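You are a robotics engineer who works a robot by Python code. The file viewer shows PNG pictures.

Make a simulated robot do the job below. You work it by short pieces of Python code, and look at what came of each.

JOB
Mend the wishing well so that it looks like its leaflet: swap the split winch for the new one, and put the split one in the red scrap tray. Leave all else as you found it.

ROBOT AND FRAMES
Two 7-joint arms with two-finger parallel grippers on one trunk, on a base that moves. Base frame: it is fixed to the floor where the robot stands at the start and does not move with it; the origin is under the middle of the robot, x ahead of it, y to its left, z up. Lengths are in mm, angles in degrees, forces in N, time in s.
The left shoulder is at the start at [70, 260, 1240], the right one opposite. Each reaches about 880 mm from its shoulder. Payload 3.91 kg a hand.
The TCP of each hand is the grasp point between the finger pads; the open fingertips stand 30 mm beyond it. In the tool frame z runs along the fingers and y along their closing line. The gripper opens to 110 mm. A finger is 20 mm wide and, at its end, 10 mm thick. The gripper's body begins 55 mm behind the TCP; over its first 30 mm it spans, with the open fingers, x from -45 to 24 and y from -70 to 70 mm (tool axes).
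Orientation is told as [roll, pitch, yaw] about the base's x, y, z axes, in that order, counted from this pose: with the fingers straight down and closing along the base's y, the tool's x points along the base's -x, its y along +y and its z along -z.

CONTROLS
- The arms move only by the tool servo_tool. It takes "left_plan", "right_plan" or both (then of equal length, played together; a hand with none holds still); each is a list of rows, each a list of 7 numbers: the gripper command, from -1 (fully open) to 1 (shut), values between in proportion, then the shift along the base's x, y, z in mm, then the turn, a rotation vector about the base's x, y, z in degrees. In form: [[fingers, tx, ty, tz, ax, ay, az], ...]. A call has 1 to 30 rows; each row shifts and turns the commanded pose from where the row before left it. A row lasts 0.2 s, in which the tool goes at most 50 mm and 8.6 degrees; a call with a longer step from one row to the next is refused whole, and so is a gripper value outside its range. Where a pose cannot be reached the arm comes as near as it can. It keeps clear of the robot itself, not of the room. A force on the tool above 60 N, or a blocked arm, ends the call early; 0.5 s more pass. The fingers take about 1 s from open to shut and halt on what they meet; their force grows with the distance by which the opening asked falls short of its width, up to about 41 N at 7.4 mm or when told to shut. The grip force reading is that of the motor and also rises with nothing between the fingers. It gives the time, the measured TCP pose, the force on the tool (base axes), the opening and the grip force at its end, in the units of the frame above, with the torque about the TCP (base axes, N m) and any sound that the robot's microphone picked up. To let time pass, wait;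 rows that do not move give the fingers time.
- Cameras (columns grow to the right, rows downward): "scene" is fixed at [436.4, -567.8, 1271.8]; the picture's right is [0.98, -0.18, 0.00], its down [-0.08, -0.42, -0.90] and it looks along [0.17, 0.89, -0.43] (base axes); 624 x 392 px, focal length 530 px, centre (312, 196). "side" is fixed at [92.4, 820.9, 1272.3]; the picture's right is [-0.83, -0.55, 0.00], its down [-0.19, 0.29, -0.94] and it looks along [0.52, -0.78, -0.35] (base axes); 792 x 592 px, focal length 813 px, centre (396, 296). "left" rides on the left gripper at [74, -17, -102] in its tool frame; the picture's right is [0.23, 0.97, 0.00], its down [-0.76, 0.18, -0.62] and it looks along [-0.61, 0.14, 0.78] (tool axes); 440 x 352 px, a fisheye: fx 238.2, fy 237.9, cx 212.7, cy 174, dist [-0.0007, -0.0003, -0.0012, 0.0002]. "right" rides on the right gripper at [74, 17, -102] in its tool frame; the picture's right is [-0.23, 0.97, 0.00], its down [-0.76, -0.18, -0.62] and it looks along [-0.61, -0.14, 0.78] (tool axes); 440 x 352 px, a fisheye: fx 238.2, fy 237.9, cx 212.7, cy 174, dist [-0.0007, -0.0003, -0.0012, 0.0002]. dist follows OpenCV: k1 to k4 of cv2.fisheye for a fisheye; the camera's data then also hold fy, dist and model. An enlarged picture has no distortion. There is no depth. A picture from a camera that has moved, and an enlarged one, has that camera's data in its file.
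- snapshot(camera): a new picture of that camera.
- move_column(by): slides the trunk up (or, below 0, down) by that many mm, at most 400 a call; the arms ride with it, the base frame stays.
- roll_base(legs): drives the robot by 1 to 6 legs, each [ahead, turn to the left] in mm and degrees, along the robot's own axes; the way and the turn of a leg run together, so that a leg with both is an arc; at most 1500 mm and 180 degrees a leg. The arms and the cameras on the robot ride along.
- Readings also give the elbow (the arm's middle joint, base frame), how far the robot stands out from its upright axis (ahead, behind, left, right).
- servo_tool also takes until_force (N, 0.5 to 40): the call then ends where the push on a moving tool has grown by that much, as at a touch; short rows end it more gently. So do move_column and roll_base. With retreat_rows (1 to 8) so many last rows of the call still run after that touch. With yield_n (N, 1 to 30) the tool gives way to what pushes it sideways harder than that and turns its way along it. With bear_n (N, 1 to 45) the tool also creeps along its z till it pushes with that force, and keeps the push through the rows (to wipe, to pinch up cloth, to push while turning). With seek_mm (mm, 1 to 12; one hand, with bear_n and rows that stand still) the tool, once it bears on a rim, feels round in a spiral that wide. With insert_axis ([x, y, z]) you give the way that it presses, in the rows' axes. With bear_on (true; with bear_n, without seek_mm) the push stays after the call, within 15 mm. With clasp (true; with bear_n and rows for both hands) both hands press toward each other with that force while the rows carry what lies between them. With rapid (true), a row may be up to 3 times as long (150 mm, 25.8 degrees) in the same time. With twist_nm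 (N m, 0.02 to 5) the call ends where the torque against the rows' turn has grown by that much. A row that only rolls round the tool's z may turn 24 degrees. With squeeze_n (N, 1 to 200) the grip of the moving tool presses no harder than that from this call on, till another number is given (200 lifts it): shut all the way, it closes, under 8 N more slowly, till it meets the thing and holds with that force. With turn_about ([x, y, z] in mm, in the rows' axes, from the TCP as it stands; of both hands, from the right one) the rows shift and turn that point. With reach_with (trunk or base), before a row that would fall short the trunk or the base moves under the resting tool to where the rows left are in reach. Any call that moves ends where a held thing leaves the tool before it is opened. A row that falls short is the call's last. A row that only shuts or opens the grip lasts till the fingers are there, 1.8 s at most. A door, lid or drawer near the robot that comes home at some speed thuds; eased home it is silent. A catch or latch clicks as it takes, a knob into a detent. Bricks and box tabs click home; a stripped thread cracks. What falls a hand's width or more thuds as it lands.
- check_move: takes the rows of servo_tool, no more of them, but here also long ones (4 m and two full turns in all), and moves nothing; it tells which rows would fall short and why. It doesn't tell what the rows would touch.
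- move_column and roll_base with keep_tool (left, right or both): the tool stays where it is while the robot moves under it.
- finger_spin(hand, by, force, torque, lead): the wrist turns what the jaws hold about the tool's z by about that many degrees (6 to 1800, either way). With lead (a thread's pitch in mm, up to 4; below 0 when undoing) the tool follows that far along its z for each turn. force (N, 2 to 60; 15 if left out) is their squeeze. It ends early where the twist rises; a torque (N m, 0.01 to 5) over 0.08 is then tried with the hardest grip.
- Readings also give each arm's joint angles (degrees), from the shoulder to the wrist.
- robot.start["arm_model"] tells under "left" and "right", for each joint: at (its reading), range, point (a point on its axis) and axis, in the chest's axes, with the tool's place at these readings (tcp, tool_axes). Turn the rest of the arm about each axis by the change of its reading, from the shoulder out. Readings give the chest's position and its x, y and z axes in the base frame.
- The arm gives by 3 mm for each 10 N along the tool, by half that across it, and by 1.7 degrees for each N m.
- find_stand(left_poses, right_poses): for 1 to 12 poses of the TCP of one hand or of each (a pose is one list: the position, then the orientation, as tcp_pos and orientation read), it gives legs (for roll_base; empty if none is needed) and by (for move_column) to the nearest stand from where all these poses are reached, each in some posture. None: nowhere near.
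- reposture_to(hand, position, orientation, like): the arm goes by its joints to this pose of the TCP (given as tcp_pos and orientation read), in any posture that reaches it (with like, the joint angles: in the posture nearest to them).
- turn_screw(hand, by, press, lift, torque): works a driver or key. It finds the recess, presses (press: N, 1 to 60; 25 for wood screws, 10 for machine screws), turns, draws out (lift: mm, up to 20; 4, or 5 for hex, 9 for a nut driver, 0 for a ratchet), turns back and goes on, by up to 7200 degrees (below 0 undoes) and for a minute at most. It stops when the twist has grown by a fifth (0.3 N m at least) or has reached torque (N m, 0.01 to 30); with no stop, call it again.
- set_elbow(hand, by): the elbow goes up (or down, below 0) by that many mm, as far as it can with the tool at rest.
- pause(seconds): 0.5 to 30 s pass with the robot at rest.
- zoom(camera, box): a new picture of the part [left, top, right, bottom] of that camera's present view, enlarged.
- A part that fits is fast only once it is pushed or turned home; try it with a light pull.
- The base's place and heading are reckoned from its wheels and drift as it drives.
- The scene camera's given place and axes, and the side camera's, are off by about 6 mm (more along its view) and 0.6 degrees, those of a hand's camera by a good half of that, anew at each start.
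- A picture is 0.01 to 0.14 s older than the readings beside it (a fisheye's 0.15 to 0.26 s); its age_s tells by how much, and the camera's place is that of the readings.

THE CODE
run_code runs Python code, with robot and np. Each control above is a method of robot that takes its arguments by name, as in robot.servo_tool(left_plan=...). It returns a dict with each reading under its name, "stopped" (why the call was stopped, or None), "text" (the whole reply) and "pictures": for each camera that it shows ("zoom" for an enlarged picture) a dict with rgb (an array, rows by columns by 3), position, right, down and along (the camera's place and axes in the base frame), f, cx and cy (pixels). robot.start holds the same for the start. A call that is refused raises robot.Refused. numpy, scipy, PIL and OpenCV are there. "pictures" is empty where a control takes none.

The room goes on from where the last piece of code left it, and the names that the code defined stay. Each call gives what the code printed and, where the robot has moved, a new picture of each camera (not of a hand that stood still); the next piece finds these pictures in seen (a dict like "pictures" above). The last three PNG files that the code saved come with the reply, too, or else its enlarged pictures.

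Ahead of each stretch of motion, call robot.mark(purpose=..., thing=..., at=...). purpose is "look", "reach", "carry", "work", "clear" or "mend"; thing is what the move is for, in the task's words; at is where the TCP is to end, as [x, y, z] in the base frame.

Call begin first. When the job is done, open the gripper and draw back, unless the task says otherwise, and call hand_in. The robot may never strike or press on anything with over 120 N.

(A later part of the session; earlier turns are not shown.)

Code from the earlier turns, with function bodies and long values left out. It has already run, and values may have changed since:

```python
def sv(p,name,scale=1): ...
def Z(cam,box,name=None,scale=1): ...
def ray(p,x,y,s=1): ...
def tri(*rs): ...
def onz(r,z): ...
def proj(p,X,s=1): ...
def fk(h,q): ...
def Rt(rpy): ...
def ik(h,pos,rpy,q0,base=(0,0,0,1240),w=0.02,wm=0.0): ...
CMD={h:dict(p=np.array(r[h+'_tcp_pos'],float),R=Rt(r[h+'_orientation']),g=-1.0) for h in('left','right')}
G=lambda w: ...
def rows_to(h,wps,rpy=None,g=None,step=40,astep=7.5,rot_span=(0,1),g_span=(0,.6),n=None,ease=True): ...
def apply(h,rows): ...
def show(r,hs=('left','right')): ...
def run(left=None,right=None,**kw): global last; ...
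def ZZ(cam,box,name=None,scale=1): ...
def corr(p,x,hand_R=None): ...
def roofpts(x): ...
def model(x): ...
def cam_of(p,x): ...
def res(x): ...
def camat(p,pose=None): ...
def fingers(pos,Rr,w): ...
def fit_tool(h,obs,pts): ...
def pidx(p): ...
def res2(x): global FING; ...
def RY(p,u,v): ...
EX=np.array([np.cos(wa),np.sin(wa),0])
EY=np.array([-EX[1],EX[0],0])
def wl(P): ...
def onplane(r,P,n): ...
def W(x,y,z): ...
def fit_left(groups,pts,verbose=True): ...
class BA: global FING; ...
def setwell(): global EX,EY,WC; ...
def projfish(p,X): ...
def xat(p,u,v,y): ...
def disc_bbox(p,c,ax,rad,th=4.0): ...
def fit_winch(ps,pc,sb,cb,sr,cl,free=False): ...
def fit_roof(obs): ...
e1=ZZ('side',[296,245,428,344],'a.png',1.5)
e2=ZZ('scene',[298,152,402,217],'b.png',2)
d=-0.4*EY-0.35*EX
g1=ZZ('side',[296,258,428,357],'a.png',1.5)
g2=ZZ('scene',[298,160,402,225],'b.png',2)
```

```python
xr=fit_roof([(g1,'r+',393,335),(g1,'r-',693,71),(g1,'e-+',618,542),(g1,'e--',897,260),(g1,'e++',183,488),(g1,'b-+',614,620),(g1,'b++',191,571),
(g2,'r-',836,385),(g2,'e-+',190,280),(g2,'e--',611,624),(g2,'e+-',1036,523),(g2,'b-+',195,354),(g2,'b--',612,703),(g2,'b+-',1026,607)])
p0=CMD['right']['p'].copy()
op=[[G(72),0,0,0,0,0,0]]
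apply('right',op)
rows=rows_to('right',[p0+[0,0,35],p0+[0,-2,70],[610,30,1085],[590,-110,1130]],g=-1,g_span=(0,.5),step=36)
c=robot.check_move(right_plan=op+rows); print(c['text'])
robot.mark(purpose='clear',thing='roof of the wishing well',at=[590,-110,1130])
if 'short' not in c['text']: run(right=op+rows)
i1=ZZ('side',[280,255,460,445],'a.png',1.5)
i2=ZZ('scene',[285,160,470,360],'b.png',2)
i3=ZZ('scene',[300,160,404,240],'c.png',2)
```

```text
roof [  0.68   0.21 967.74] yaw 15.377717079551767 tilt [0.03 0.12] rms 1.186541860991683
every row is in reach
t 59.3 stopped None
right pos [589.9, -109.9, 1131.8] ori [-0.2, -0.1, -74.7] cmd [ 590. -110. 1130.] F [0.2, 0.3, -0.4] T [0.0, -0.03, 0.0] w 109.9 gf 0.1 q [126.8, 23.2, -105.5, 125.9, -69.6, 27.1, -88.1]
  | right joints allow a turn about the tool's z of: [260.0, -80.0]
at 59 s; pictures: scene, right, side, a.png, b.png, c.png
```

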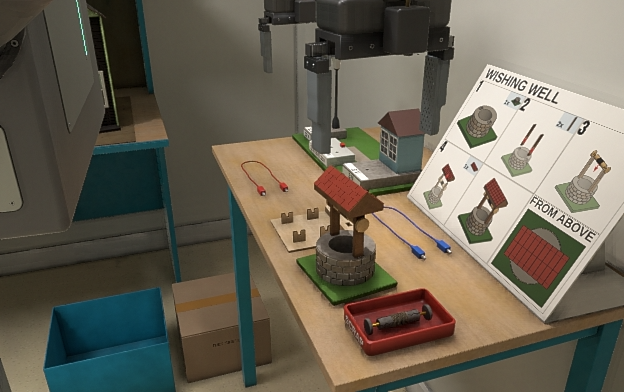

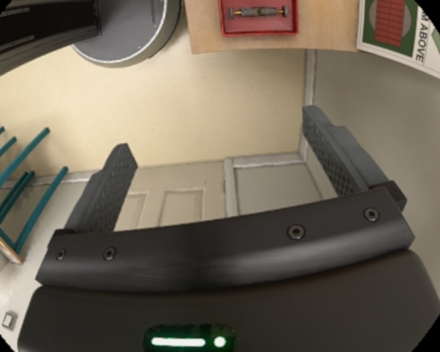

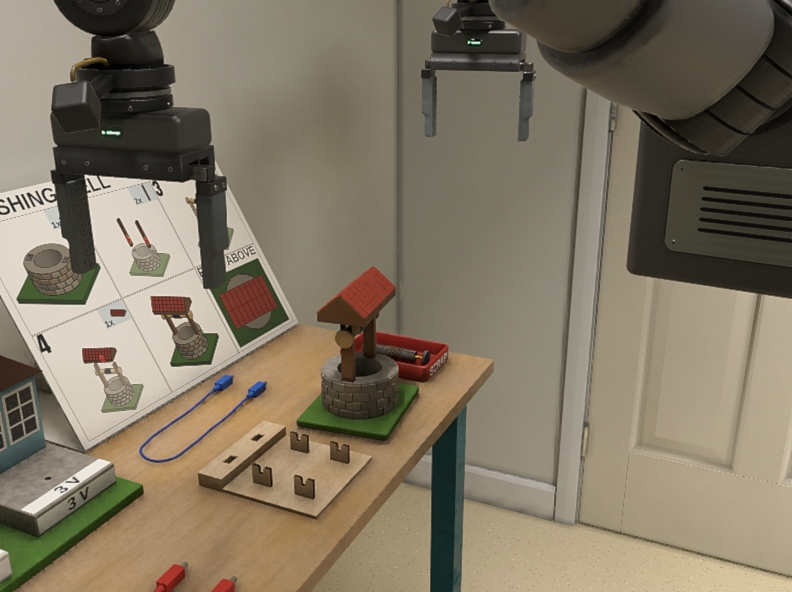

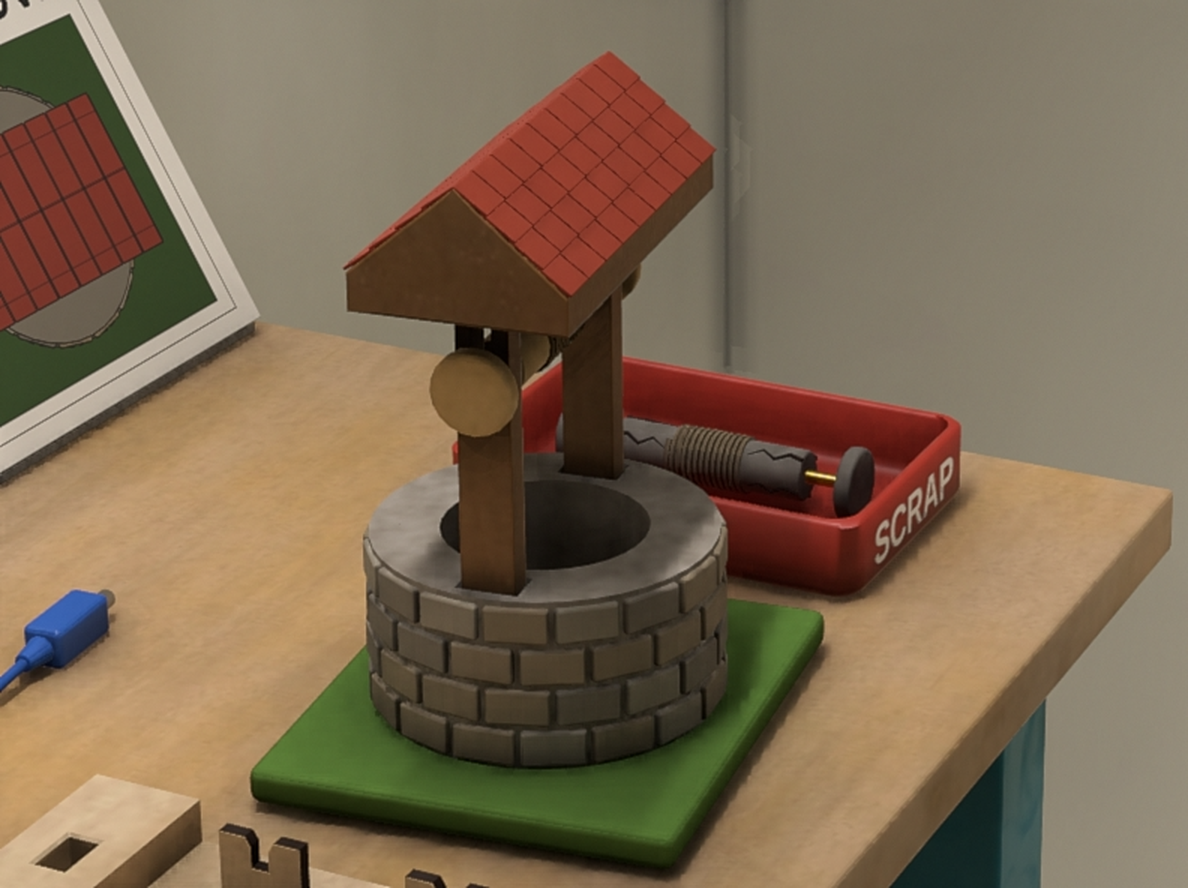

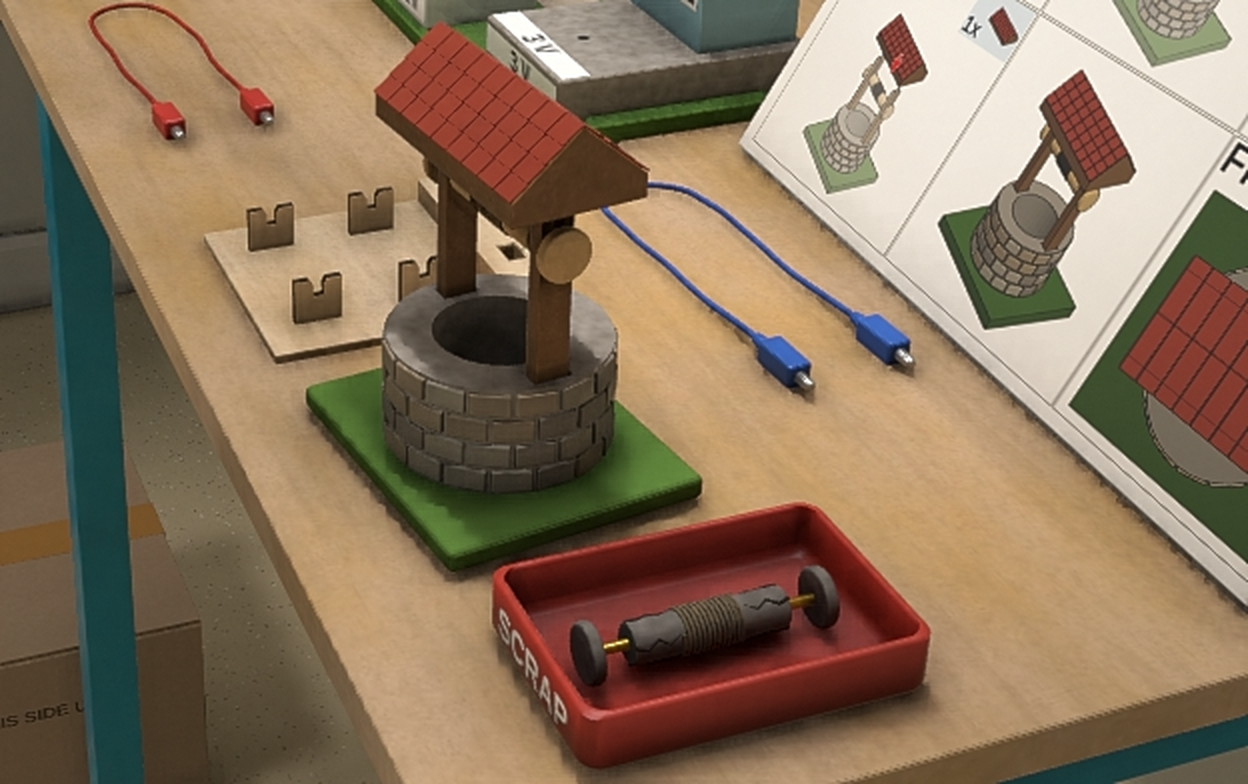

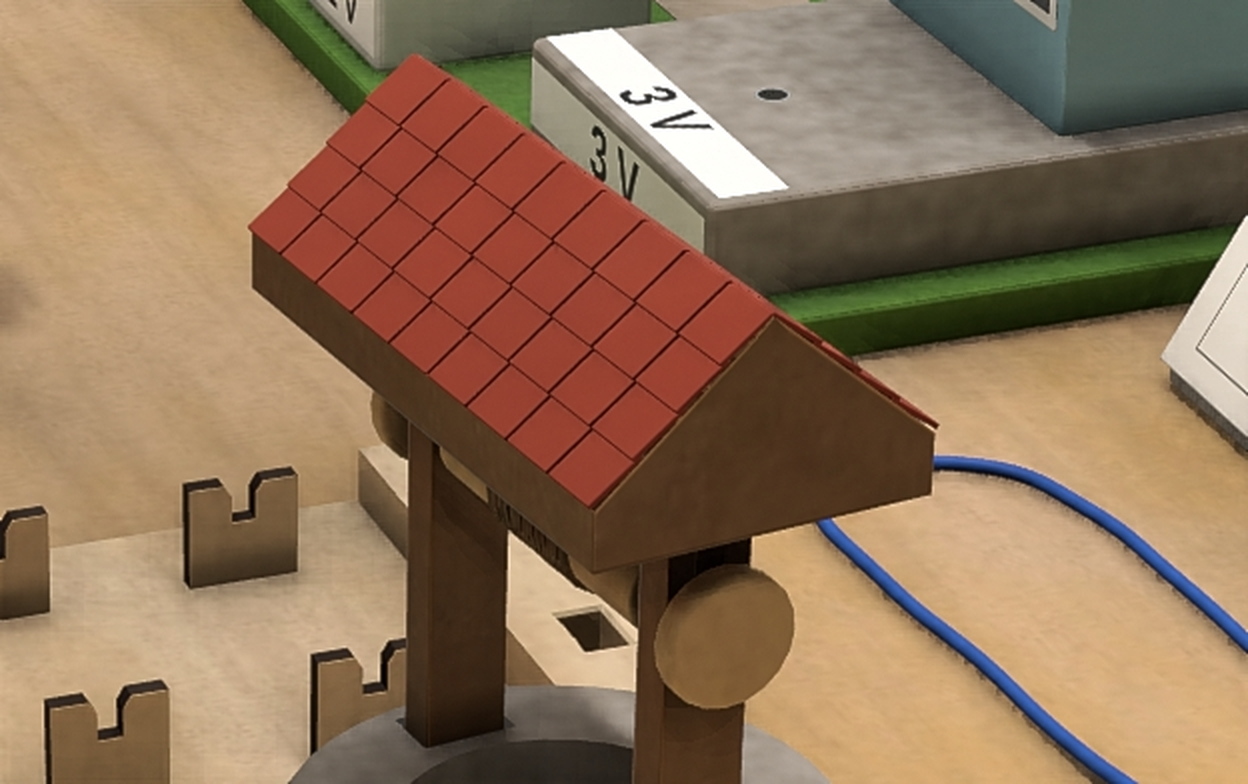

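Request:
hand_in()

```text
Handed in.
```

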